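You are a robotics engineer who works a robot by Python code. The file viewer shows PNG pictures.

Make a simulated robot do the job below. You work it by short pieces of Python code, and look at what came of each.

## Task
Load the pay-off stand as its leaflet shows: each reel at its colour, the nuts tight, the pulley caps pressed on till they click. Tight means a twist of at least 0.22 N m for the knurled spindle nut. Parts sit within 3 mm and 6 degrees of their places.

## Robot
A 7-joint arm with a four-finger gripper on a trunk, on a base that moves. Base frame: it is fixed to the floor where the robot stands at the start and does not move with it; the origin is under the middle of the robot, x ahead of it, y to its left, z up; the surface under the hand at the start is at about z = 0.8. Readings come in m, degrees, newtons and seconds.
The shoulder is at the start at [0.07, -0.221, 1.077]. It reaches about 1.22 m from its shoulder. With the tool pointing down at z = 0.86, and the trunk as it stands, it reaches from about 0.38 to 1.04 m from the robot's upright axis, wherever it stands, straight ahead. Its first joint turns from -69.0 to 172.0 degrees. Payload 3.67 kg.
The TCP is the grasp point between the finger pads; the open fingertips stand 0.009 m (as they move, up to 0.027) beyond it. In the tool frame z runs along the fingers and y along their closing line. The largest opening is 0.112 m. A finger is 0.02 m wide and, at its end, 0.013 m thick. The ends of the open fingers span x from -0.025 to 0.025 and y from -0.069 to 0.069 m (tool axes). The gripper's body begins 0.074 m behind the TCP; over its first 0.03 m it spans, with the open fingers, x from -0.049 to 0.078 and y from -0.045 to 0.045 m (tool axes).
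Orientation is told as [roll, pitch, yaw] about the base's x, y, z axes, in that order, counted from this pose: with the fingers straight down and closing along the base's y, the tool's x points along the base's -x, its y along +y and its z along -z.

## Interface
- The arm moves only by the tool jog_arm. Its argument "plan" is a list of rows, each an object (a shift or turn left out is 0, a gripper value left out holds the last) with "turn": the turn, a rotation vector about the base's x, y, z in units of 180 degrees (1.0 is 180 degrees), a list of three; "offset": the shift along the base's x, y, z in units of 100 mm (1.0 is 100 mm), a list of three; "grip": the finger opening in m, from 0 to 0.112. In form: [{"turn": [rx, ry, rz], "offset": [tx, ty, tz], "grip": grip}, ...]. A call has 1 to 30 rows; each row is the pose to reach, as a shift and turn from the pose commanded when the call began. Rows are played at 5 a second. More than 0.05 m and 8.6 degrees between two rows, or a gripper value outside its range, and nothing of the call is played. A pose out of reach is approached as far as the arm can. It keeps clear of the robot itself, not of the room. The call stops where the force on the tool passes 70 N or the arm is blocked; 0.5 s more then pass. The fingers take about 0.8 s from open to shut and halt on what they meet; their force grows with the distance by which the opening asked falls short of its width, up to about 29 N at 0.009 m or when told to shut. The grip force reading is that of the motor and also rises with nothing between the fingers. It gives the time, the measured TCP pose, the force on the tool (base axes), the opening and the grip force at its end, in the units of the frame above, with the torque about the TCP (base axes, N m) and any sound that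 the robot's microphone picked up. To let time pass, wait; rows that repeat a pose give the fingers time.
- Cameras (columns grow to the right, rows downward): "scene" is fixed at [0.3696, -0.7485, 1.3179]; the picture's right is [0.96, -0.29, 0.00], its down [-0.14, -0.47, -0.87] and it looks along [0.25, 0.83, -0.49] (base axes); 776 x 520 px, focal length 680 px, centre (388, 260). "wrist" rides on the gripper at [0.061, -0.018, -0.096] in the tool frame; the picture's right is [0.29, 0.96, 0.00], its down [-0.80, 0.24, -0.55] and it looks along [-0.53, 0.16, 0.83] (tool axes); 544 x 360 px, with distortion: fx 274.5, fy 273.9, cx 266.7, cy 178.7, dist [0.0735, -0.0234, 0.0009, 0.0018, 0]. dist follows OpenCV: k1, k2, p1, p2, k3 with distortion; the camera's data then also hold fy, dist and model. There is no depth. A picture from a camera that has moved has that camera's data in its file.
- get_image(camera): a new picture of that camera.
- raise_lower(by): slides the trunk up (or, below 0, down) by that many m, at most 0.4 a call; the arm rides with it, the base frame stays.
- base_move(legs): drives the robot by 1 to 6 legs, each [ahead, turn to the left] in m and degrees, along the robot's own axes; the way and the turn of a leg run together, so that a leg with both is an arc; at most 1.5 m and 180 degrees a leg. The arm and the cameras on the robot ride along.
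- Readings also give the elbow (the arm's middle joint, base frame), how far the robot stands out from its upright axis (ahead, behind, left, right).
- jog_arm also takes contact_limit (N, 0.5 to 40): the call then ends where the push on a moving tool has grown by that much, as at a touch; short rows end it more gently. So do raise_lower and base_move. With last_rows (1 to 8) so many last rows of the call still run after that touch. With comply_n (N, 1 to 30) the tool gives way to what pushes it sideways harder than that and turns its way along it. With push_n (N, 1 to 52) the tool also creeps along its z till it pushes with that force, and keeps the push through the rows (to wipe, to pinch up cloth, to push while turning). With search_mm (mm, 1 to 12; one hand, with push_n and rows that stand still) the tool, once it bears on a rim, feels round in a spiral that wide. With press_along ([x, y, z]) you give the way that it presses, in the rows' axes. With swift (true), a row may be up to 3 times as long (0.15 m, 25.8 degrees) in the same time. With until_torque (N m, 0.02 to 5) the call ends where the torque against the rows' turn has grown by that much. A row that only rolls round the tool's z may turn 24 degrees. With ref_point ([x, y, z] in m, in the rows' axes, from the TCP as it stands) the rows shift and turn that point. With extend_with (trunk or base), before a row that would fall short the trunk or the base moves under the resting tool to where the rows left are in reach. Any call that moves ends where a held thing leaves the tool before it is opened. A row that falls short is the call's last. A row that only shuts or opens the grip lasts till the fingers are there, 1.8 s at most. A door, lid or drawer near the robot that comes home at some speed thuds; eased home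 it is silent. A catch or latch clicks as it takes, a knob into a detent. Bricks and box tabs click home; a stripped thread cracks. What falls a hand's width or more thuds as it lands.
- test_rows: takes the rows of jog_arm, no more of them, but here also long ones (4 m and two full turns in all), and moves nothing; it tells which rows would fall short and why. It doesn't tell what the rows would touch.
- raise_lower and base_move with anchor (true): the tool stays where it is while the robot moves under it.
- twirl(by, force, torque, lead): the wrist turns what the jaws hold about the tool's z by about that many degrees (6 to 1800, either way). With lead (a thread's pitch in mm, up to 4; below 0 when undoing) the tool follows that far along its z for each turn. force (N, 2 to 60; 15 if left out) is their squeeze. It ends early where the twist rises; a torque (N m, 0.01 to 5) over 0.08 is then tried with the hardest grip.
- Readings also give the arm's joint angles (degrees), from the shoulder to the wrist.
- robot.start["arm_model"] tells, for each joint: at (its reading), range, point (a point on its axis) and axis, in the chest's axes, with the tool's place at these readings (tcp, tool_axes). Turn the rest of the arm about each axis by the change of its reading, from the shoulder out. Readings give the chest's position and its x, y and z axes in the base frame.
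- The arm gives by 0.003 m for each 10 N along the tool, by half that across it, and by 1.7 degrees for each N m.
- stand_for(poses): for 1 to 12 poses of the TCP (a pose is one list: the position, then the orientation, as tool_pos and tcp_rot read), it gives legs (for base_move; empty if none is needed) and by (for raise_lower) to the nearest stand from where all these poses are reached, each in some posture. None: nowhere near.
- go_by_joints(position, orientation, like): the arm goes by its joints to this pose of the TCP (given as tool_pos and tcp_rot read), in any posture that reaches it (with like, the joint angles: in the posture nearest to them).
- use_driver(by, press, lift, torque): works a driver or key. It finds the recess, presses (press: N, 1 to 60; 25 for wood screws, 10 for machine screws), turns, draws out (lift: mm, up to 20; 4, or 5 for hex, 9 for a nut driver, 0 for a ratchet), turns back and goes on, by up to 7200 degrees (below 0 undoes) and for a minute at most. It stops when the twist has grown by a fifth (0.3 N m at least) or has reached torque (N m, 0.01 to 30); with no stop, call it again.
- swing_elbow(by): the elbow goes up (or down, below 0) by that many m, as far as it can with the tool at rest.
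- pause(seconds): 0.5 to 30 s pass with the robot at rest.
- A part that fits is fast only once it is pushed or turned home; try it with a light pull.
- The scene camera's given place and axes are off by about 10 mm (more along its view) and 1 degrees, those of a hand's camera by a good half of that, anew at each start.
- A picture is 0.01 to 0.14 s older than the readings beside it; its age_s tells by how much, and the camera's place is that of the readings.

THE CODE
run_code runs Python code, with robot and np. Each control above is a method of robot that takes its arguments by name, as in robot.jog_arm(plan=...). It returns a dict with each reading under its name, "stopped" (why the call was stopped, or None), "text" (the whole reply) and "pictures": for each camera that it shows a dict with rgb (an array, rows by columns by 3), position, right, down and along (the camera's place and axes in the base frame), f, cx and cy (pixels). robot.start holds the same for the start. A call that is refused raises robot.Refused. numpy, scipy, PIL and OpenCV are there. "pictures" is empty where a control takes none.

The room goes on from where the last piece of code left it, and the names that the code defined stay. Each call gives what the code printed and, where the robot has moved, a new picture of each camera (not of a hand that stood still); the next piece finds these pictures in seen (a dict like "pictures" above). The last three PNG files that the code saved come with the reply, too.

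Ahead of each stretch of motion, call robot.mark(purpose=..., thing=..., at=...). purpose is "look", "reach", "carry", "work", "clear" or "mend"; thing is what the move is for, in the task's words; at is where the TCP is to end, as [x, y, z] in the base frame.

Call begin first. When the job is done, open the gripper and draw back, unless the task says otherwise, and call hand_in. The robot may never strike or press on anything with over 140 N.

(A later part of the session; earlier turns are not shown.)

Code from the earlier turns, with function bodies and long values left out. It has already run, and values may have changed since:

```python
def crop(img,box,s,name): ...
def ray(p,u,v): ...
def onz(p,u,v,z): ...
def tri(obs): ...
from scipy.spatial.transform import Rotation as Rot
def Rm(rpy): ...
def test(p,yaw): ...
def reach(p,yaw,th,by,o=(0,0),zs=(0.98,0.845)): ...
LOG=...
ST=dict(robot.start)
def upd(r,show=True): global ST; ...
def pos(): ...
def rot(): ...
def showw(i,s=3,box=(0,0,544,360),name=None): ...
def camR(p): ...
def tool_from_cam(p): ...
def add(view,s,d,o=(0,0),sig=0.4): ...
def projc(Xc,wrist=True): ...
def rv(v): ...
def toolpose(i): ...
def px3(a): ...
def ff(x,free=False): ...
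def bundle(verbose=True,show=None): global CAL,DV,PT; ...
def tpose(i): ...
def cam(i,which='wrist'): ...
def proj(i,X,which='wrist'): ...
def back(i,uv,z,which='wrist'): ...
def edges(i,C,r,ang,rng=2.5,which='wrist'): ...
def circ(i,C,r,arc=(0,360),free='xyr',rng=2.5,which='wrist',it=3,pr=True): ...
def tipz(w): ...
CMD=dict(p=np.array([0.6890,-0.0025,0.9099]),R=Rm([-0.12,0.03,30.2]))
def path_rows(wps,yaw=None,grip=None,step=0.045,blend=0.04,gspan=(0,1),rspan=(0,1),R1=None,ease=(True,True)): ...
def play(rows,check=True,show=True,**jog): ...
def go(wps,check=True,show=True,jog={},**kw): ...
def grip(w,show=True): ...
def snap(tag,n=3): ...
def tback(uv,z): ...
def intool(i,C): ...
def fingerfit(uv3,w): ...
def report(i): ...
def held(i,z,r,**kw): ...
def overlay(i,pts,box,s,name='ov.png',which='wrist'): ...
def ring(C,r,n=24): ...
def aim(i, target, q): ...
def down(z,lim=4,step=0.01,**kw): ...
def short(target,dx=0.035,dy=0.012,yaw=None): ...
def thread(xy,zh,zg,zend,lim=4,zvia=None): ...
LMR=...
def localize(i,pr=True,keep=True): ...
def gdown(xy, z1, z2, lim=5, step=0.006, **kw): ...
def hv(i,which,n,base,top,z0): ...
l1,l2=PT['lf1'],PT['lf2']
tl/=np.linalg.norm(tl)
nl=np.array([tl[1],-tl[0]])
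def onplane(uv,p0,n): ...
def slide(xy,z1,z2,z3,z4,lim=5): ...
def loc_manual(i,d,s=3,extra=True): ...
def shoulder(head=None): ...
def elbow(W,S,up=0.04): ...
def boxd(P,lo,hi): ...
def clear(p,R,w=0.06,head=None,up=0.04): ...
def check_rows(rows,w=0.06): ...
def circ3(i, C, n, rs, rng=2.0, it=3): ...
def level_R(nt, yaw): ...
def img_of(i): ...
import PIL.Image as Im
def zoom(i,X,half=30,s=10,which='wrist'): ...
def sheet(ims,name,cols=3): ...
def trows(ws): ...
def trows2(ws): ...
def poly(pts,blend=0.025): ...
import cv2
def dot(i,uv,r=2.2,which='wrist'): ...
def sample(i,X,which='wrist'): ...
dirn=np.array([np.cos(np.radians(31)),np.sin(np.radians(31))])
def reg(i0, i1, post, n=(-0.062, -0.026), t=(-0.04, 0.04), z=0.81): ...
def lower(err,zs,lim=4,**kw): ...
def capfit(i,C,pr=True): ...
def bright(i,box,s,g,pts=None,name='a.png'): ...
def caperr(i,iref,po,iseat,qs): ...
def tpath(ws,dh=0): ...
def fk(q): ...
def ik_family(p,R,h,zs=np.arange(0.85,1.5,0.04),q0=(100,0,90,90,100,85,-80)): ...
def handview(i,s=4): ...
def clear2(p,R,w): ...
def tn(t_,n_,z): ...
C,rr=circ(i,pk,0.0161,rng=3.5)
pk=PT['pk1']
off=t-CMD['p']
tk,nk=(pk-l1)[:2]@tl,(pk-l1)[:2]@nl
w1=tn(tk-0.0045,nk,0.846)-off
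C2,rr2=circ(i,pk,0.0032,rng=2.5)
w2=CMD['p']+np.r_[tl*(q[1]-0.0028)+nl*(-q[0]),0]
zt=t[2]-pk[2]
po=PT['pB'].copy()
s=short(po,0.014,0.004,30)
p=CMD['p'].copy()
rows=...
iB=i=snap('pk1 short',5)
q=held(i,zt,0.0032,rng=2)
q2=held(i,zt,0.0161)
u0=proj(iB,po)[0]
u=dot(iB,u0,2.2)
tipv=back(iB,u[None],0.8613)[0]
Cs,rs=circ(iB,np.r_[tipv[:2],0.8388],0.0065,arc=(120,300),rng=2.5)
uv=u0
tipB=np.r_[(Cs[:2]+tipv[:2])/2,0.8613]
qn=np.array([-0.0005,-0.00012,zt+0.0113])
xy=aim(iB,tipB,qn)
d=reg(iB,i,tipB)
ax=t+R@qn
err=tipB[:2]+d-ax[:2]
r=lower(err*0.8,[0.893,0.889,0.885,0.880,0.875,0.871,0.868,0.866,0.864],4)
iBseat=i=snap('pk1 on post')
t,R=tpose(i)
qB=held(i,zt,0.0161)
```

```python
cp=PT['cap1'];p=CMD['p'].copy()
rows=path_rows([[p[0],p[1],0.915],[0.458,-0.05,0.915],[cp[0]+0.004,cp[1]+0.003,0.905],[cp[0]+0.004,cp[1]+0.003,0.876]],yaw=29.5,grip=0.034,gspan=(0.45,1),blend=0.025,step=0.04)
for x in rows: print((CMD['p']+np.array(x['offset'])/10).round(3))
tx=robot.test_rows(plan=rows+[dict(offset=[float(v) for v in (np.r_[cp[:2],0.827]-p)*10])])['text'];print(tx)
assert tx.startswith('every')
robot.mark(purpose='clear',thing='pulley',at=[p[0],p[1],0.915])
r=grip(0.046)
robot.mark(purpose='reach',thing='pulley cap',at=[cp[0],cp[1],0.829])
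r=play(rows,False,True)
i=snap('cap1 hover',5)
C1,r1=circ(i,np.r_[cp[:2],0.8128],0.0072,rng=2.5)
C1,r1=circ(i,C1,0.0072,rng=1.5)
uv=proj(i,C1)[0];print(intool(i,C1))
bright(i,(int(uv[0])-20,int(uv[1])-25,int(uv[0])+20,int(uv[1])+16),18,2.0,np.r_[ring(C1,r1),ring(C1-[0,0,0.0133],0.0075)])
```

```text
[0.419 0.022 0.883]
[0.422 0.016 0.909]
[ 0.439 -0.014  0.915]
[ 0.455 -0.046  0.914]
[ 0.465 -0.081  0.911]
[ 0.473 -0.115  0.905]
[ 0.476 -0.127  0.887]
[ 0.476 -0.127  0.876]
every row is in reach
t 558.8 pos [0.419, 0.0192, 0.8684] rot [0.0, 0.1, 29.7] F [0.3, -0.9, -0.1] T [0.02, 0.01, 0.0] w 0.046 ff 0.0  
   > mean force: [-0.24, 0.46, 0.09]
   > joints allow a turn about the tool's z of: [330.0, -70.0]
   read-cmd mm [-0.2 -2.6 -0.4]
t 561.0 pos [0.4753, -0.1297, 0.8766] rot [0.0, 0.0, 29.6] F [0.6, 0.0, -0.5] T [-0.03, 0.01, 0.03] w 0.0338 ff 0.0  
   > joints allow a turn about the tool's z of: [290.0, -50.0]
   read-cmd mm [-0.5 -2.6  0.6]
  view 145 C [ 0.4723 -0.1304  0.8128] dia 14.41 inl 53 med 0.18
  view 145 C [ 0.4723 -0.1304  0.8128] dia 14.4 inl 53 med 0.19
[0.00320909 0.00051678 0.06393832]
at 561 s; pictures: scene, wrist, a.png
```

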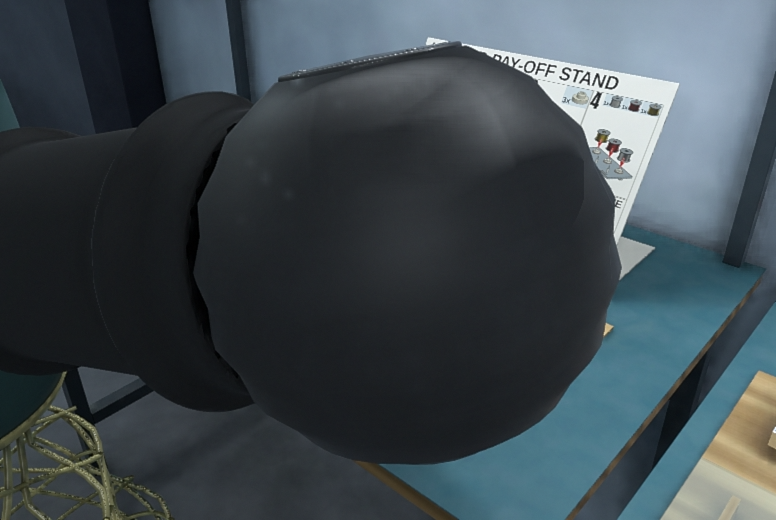

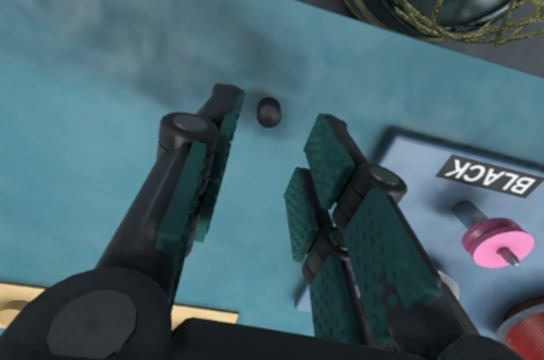

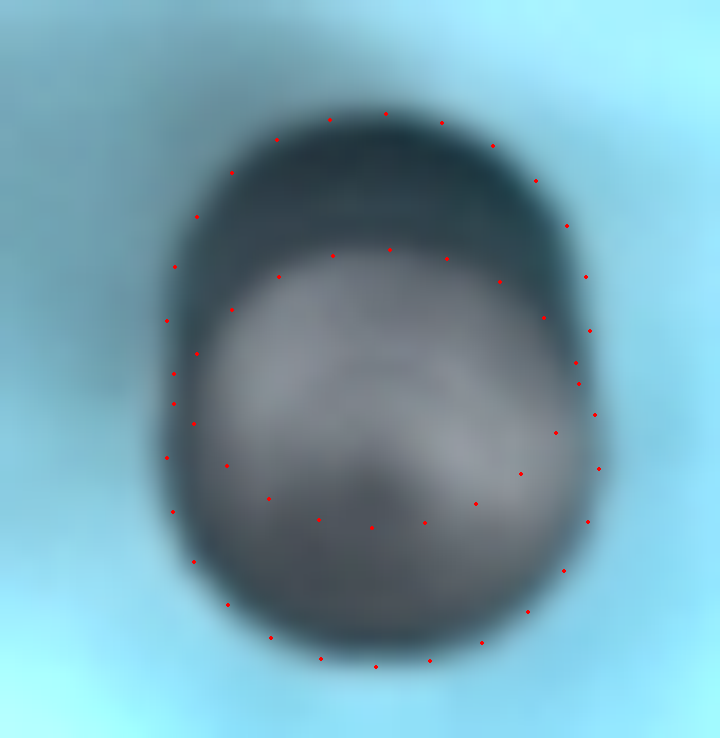

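```python
PT['cap1']=np.r_[C1[:2]-dirn*0.0002,0.8128];cp=PT['cap1'];print(ST['elbow'])
xy=aim(i,cp,np.array([0,0,0.02]));dz=tpose(i)[0][2]-CMD['p'][2];print(xy,dz)
r=go([[xy[0],xy[1],0.856],[xy[0],xy[1],0.8296-dz]],step=0.02,blend=0.01,grip=0.03)
i=snap('cap1 low',5);t,R=tpose(i)
C1,r1=circ(i,cp,0.0072,rng=3);q=intool(i,C1);print(t,q)
assert np.abs(q[:2]).max()<0.002
dxy=(R@np.r_[q[:2],0])[:2]*0.8;off=[float(dxy[0]*10),float(dxy[1]*10),float(np.clip(0.8294-t[2],-0.0015,0.001)*10)];print(off)
r=play([dict(offset=off,grip=0.02),dict(offset=off,grip=0.0),dict(offset=off,grip=0.0),dict(offset=off,grip=0.0)],False,True)
i=snap('cap1 held',5);t,R=tpose(i);print(t,r['gripper_width'])
zt=t[2]-cp[2]
bright(i,(215,90,325,200),7,2.5,ring(t+R@[0,0,zt],0.0072))
```

```text
[0.4217, -0.5906, 1.2219]
[ 0.47251525 -0.12833733] 0.0007356070177896301
t 562.5 pos [0.4705, -0.131, 0.8289] rot [0.0, 0.0, 29.7] F [-0.2, -0.8, -0.5] T [0.0, -0.02, 0.01] w 0.0299 ff 0.1  
   > joints allow a turn about the tool's z of: [290.0, -50.0]
   read-cmd mm [-2.  -2.7  0. ]
  view 146 C [ 0.4713 -0.1313  0.8128] dia 14.13 inl 40 med 0.19
[ 0.47117265 -0.12978173  0.82867537] [ 0.00063597 -0.0013466   0.01587445]
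[0.0009240500614145816, -0.011877929311349348, 0.0072463235745245935]
t 563.6 pos [0.4719, -0.1321, 0.8287] rot [0.2, 0.1, 29.8] F [0.2, -0.8, 0.3] T [0.02, 0.03, 0.02] w 0.0105 ff 29.2  
   > mean force: [-0.41, -0.04, 0.01]
   > joints allow a turn about the tool's z of: [290.0, -50.0]
   read-cmd mm [-0.7 -2.6 -0.9]
[ 0.47174652 -0.13123713  0.82993533] 0.0105
at 564 s; pictures: scene, wrist, a.png
```

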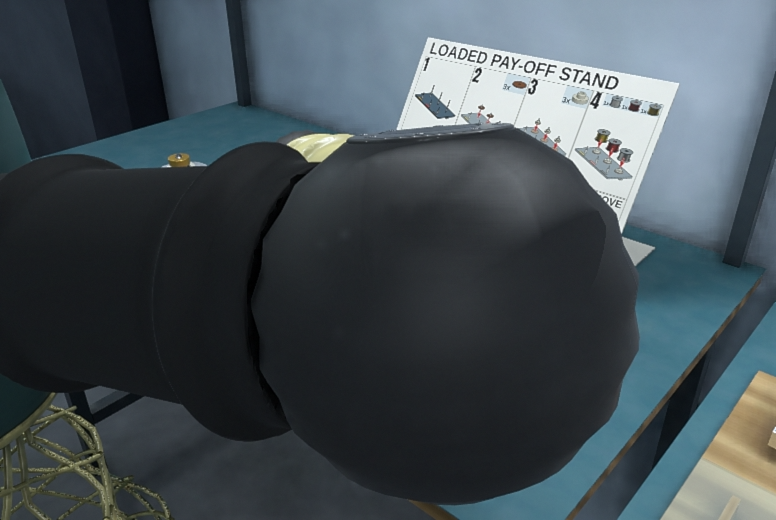

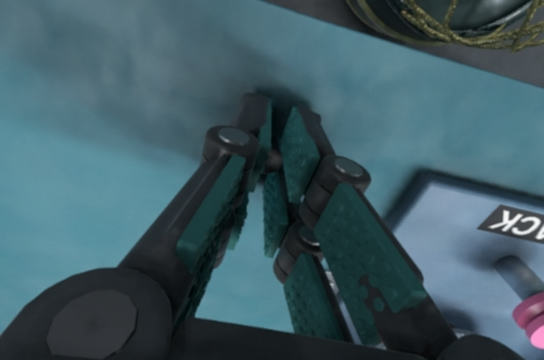

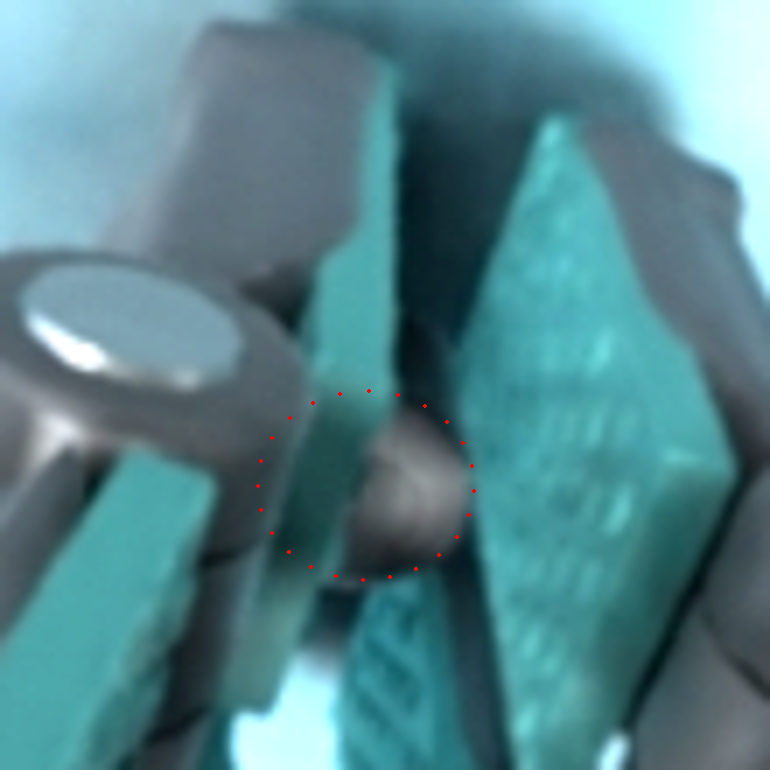

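```python
qc=np.array([-0.0002,0,zt+0.0133]);p=CMD['p'].copy()
xy=tipB[:2]+[0.0002,0.0024]
robot.mark(purpose='carry',thing='pulley cap',at=[tipB[0],tipB[1],0.882])
rows=path_rows([[p[0]+0.002,p[1]+0.002,0.91],[0.458,-0.05,0.917],[xy[0],xy[1],0.917],[xy[0],xy[1],0.8975]],yaw=29.5,blend=0.03,step=0.04)
for x in rows: print((CMD['p']+np.array(x['offset'])/10).round(3))
r=play(rows,True,True)
i=snap('cap1 hover post',5)
e=caperr(i,iB,tipB,iBseat,qB);t,R=tpose(i);d=reg(iB,i,tipB)
bright(i,(205,70,335,200),6,1.8,np.r_[ring(t+R@[0,0,zt],0.0072),ring(np.r_[tipB[:2]+d,0.850],0.0161)])
```

```text
[ 0.473 -0.129  0.843]
[ 0.474 -0.129  0.869]
[ 0.473 -0.121  0.902]
[ 0.467 -0.09   0.913]
[ 0.458 -0.057  0.916]
[ 0.444 -0.025  0.917]
[0.428 0.005 0.917]
[0.419 0.021 0.908]
[0.419 0.022 0.898]
t 565.8 pos [0.4182, 0.0197, 0.896] rot [0.2, 0.1, 29.8] F [0.4, -0.3, 0.2] T [-0.01, 0.01, 0.0] w 0.01 ff 28.4  
   > joints allow a turn about the tool's z of: [330.0, -70.0]
   read-cmd mm [-1.  -2.  -1.5]
reg shift mm [-0.11  0.01] rms 6.3 std 44.2 n 5488
reg shift mm [-0.68  0.06] rms 10.1 std 39.6 n 6991
cap bottom [0.418  0.0201 0.8668] err [ 0.87 -0.86] [ 0.73 -0.41]
reg shift mm [-0.11  0.01] rms 6.3 std 44.2 n 5488
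at 566 s; pictures: scene, wrist, a.png
```

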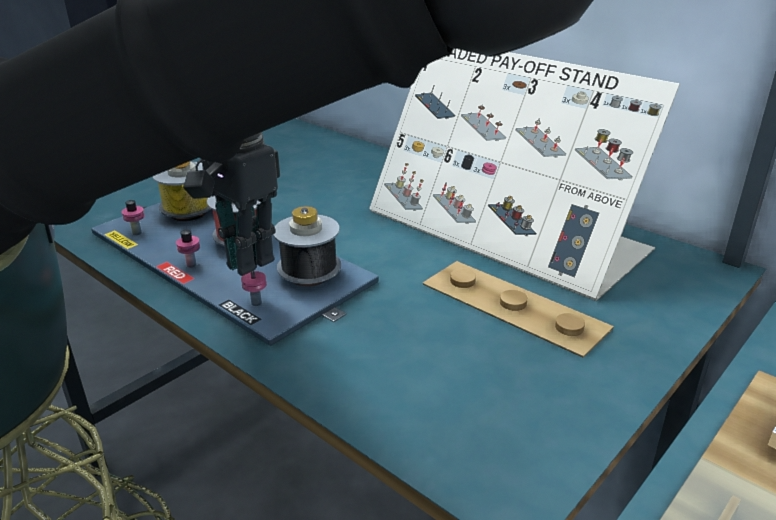

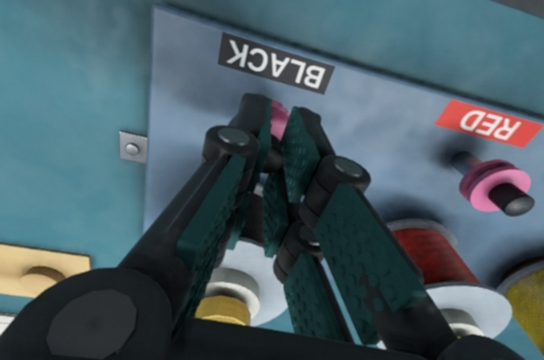

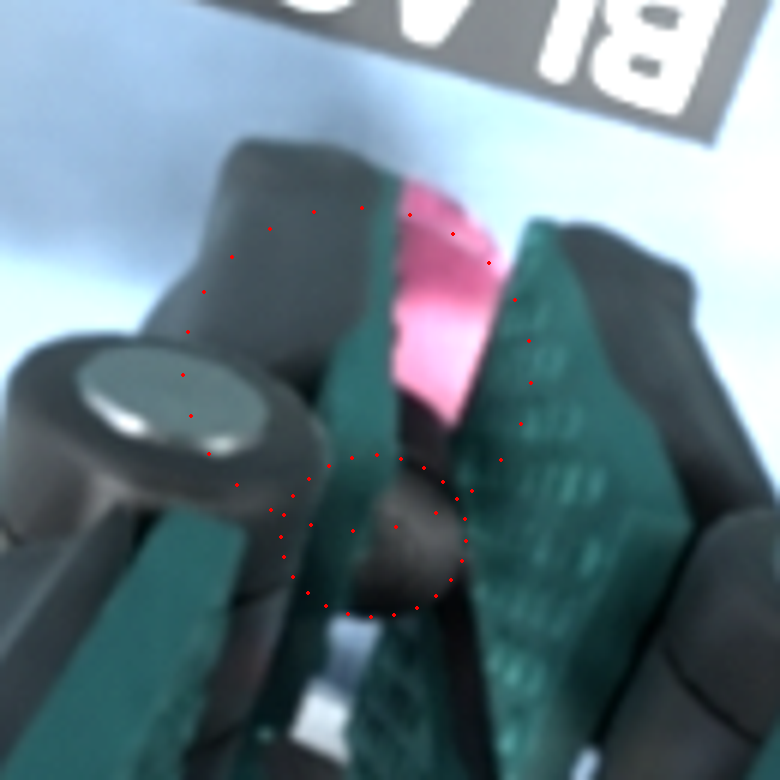

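```python
r=lower(e*0.8,[0.895,0.892,0.8895,0.887,0.885,0.883,0.881,0.879],5)
i=snap('cap1 touch',3);e=caperr(i,iB,tipB,iBseat,qB);t,R=tpose(i);zb=(t+R@qc)[2]
assert r['stopped'] and 0.851<zb<0.8555 and np.linalg.norm(e)<0.0015
robot.mark(purpose='work',thing='pulley cap',at=[float(tipB[0]),float(tipB[1]),0.882])
rows=[dict(offset=[0.0,0.0,-0.012*k]) for k in range(1,10)]
r=upd(robot.jog_arm(plan=rows,contact_limit=20))
i=snap('cap1 press',3);t,R=tpose(i);print(t,(t+R@qc).round(4))
if 'snap' in r['text'] or 'click' in r['text']:
    F=np.array(r['force']);off=[float(F[0]*0.001),float(F[1]*0.001),0.018]
    r=upd(robot.jog_arm(plan=[dict(offset=[o/2 for o in off]),dict(offset=off),dict(offset=off),dict(offset=off)]))
    i=snap('cap1 pull',3);t,R=tpose(i);print(t)
```

```text
t 568.0 pos [0.4194, 0.0185, 0.883] rot [0.2, 0.1, 29.8] F [-0.9, -0.2, 1.3] T [-0.03, 0.0, -0.01] w 0.01 ff 29.1 STOP stopped in row 8: the force on the tool changed by as much as was asked; the commanded pose now lies on the row's line, as far along as the tool got
   > joints allow a turn about the tool's z of: [330.0, -70.0]
   > stopped in row 8: the force on the tool changed by as much as was asked; the commanded pose now lies on the row's line, as far along as the tool got
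reg shift mm [0.09 0.23] rms 8.9 std 44.2 n 5488
reg shift mm [-0.48  0.28] rms 9.6 std 39.6 n 6997
cap bottom [0.4193 0.0193 0.8537] err [-0.22  0.18] [-0.36  0.63]
t 570.1 pos [0.4187, 0.0193, 0.8825] rot [0.0, 0.0, 29.6] F [-2.0, -3.1, 0.6] T [-0.07, -0.03, 0.01] w 0.01 ff 29.3 STOP stopped in row 8: the force on the tool changed by as much as was asked; the commanded pose now lies on the row's line, as far along as the tool got
   > joints allow a turn about the tool's z of: [330.0, -70.0]
   > heard: snap
   > stopped in row 8: the force on the tool changed by as much as was asked; the commanded pose now lies on the row's line, as far along as the tool got
[0.41891212 0.01924352 0.8824918 ] [0.419  0.0193 0.8521]
t 570.9 pos [0.4187, 0.0192, 0.8825] rot [0.1, -0.1, 29.6] F [0.2, 1.3, -2.8] T [-0.05, -0.1, -0.01] w 0.01 ff 28.9  
   > mean force: [-1.24, 1.24, -3.13]
   > joints allow a turn about the tool's z of: [330.0, -70.0]
[0.41886998 0.01915888 0.88244921]
at 571 s; pictures: scene, wrist
```

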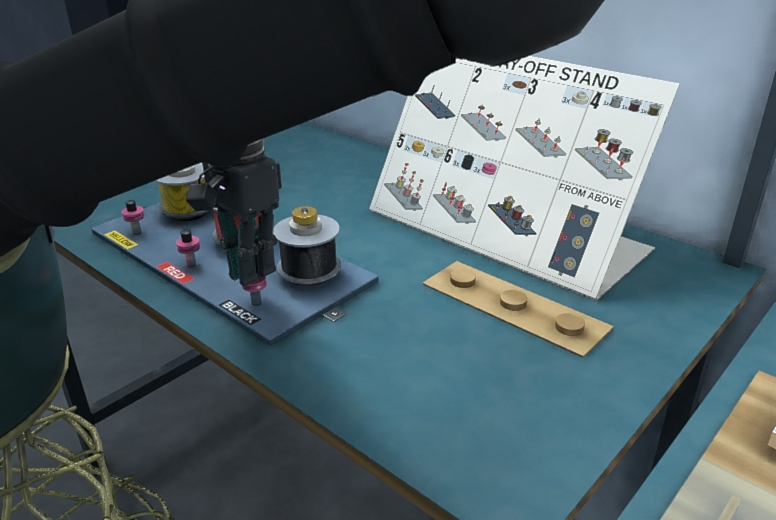

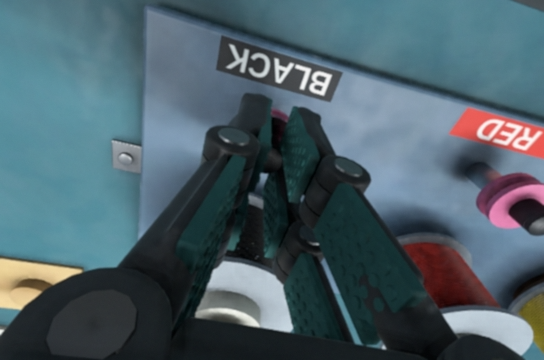

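```python
CMD['p']=np.array([0.4195,0.0212,0.8835]);CMD['R']=Rm([0,0,29.5]);p=CMD['p'].copy()
end=[0.405,0.17,1.09]
robot.mark(purpose='clear',thing='pulley cap',at=end)
r=grip(0.032)
rows=path_rows([[p[0],p[1],0.97],end],yaw=30,grip=0.1,gspan=(0.25,1),blend=0.05)
r=play(rows,True,True)
i=snap('final',5)
img=np.clip(LOG[i]['scene']['rgb'].astype(float)*1.3,0,255).astype(np.uint8)
crop(img,(85,135,385,350),4,'c.png')
bright(i,(0,0,544,360),2,1.1,None,'a.png')
```

```text
t 571.5 pos [0.4176, 0.0191, 0.8825] rot [0.1, -0.1, 29.6] F [-1.0, -0.2, 1.1] T [-0.01, -0.02, 0.01] w 0.0326 ff 0.0  
   > mean force: [-0.5, 0.2, -1.3]
   > joints allow a turn about the tool's z of: [330.0, -70.0]
   read-cmd mm [-1.9 -2.1 -1. ]
t 573.6 pos [0.405, 0.1687, 1.0916] rot [-0.2, 0.0, 30.1] F [-0.4, -0.3, 0.7] T [0.0, -0.03, -0.01] w 0.0997 ff 0.2  
   > joints allow a turn about the tool's z of: [310.0, -80.0]
   read-cmd mm [ 0.  -1.3  1.6]
at 574 s; pictures: scene, wrist, c.png, a.png
```

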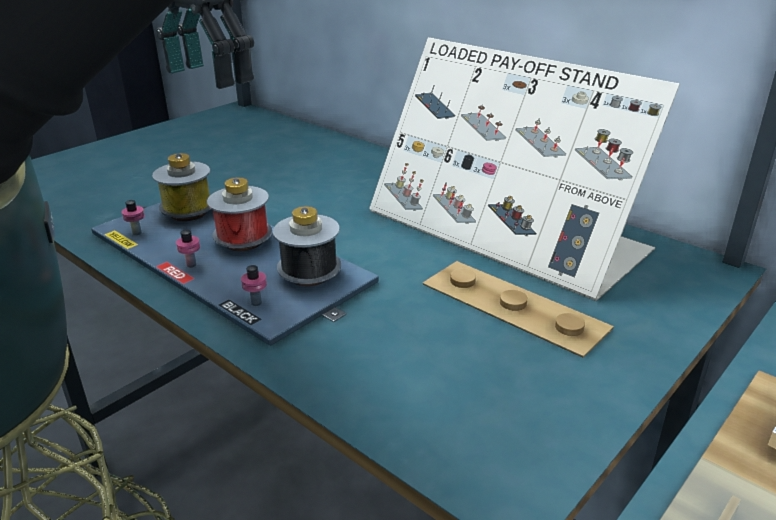

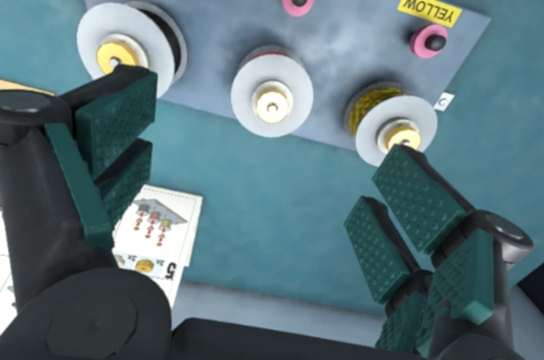

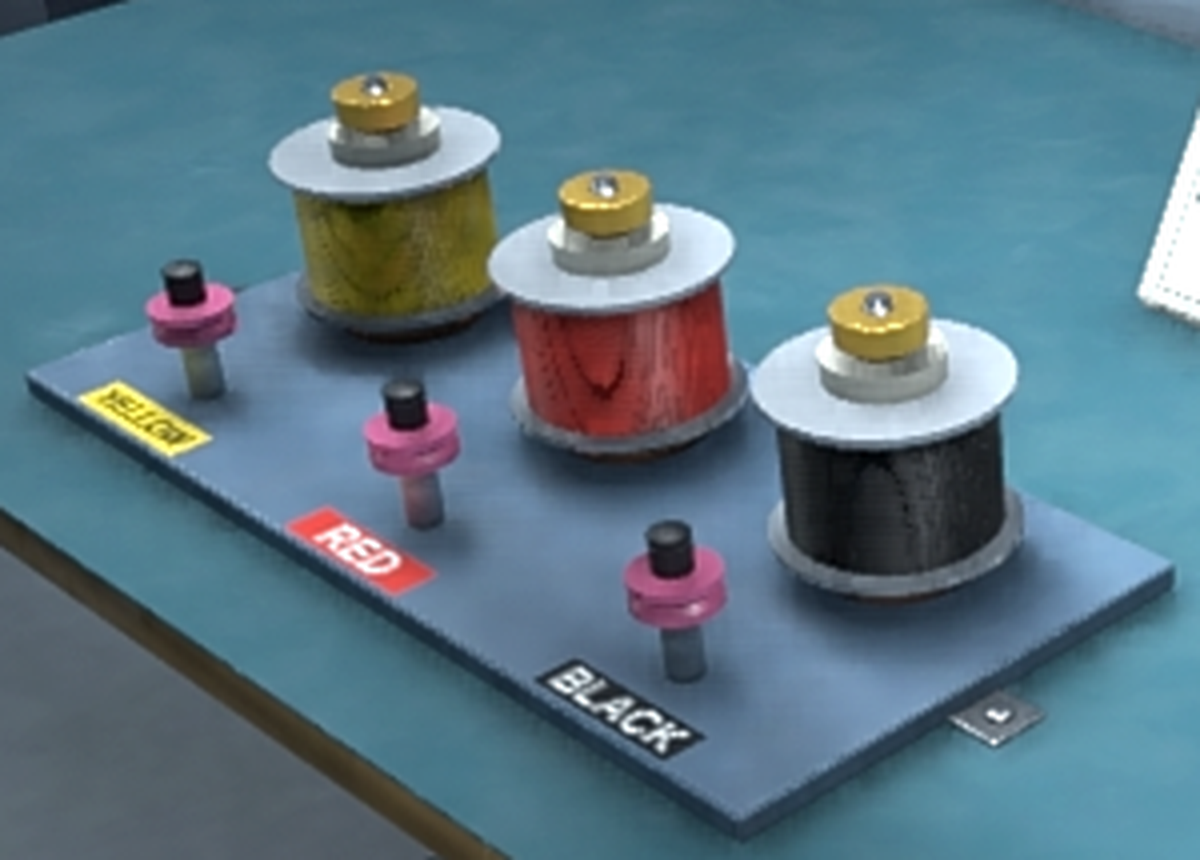

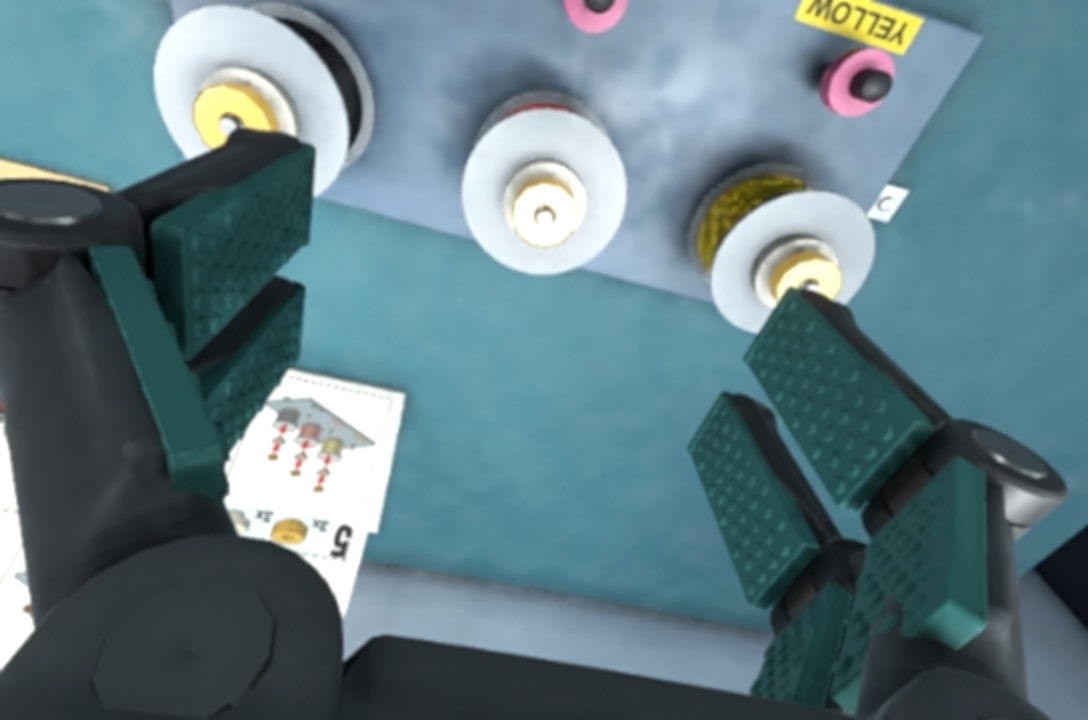

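```python
s0=robot.start['pictures']['scene']['rgb'];s1=np.clip(LOG[i]['scene']['rgb'],0,255).astype(np.uint8)
S=Im.new('RGB',(1552,520));S.paste(Im.fromarray(np.asarray(s0,np.uint8)),(0,0));S.paste(Im.fromarray(s1),(776,0));S.save('a.png')
crop(s1,(365,30,685,305),4,'b.png')
for nm,b in [('leaflet',(430,60,640,230)),('tray',(500,285,612,352)),('label',(105,228,140,252))]:
    g0=np.asarray(s0,np.float32).mean(2)[b[1]:b[3],b[0]:b[2]];g1=s1.astype(np.float32).mean(2)[b[1]:b[3],b[0]:b[2]]
    print(nm,np.round(cv2.phaseCorrelate(g0.astype(np.float64),g1.astype(np.float64))[0],2))
```

```text
leaflet [-0.  0.]
tray [ 0.06 -0.15]
label [-0.11  0.08]
at 574 s; pictures: a.png, b.png
```

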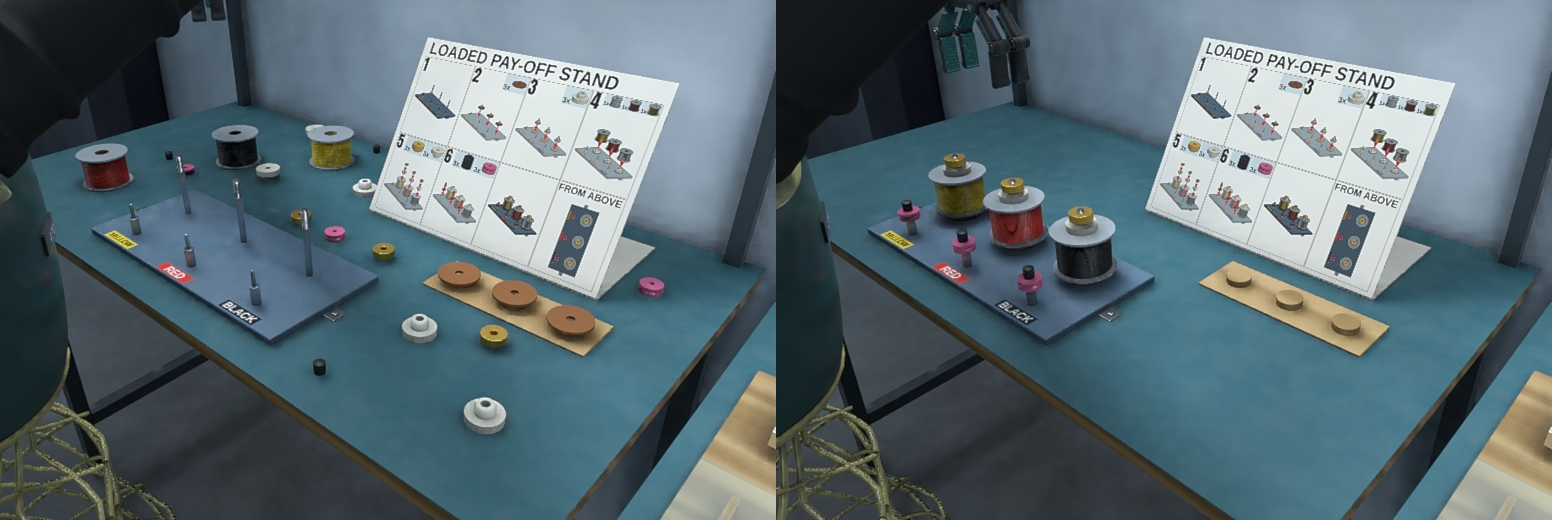

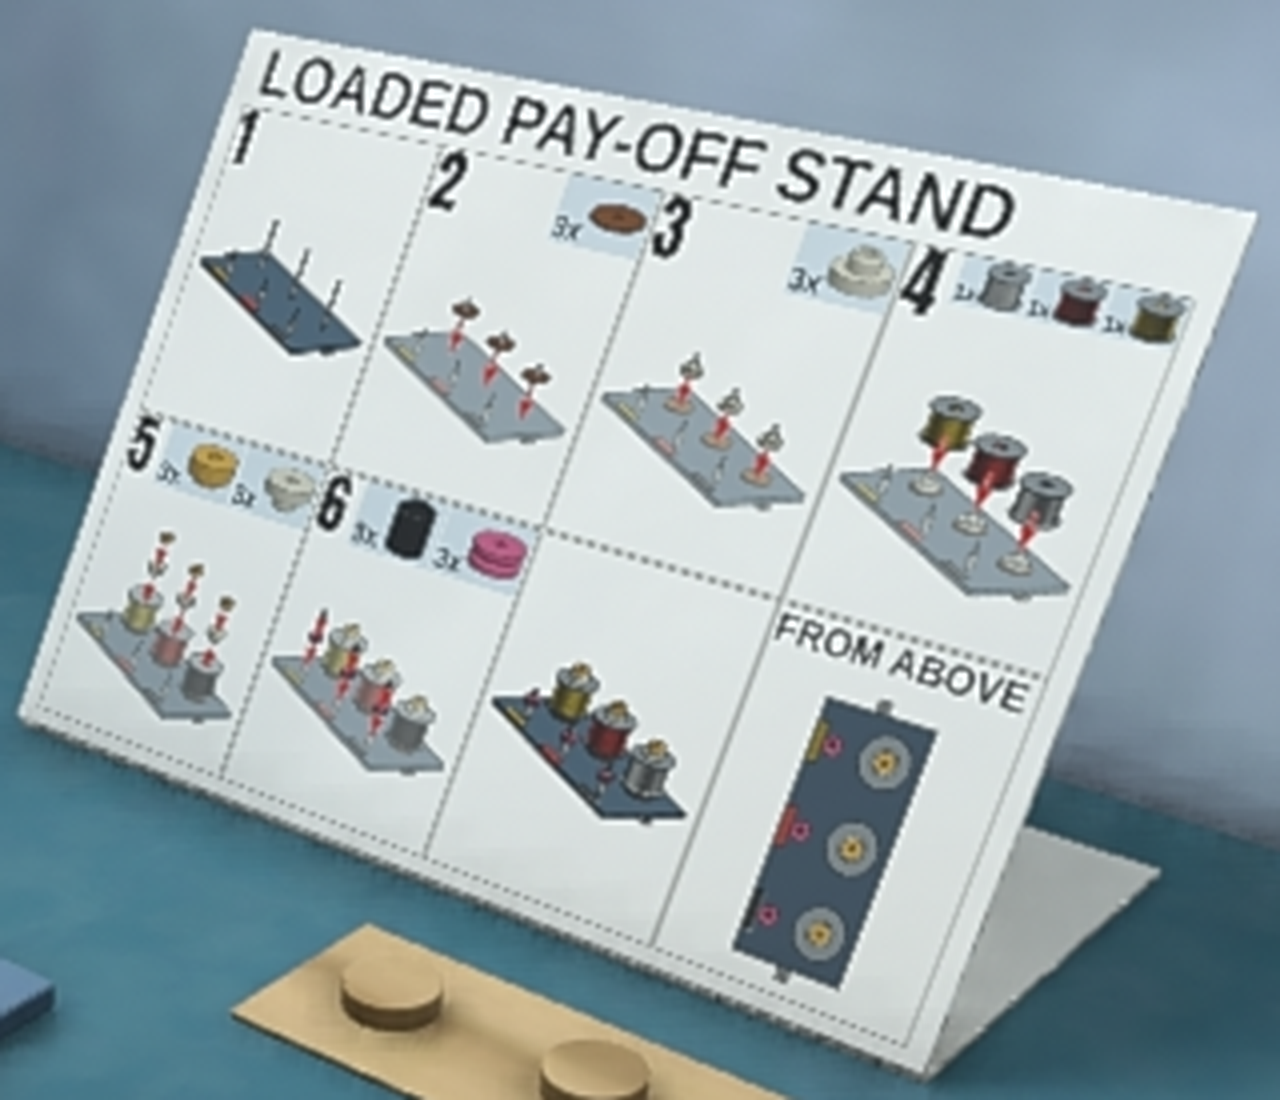

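Request:
hand_in()

```text
Handed in.
```

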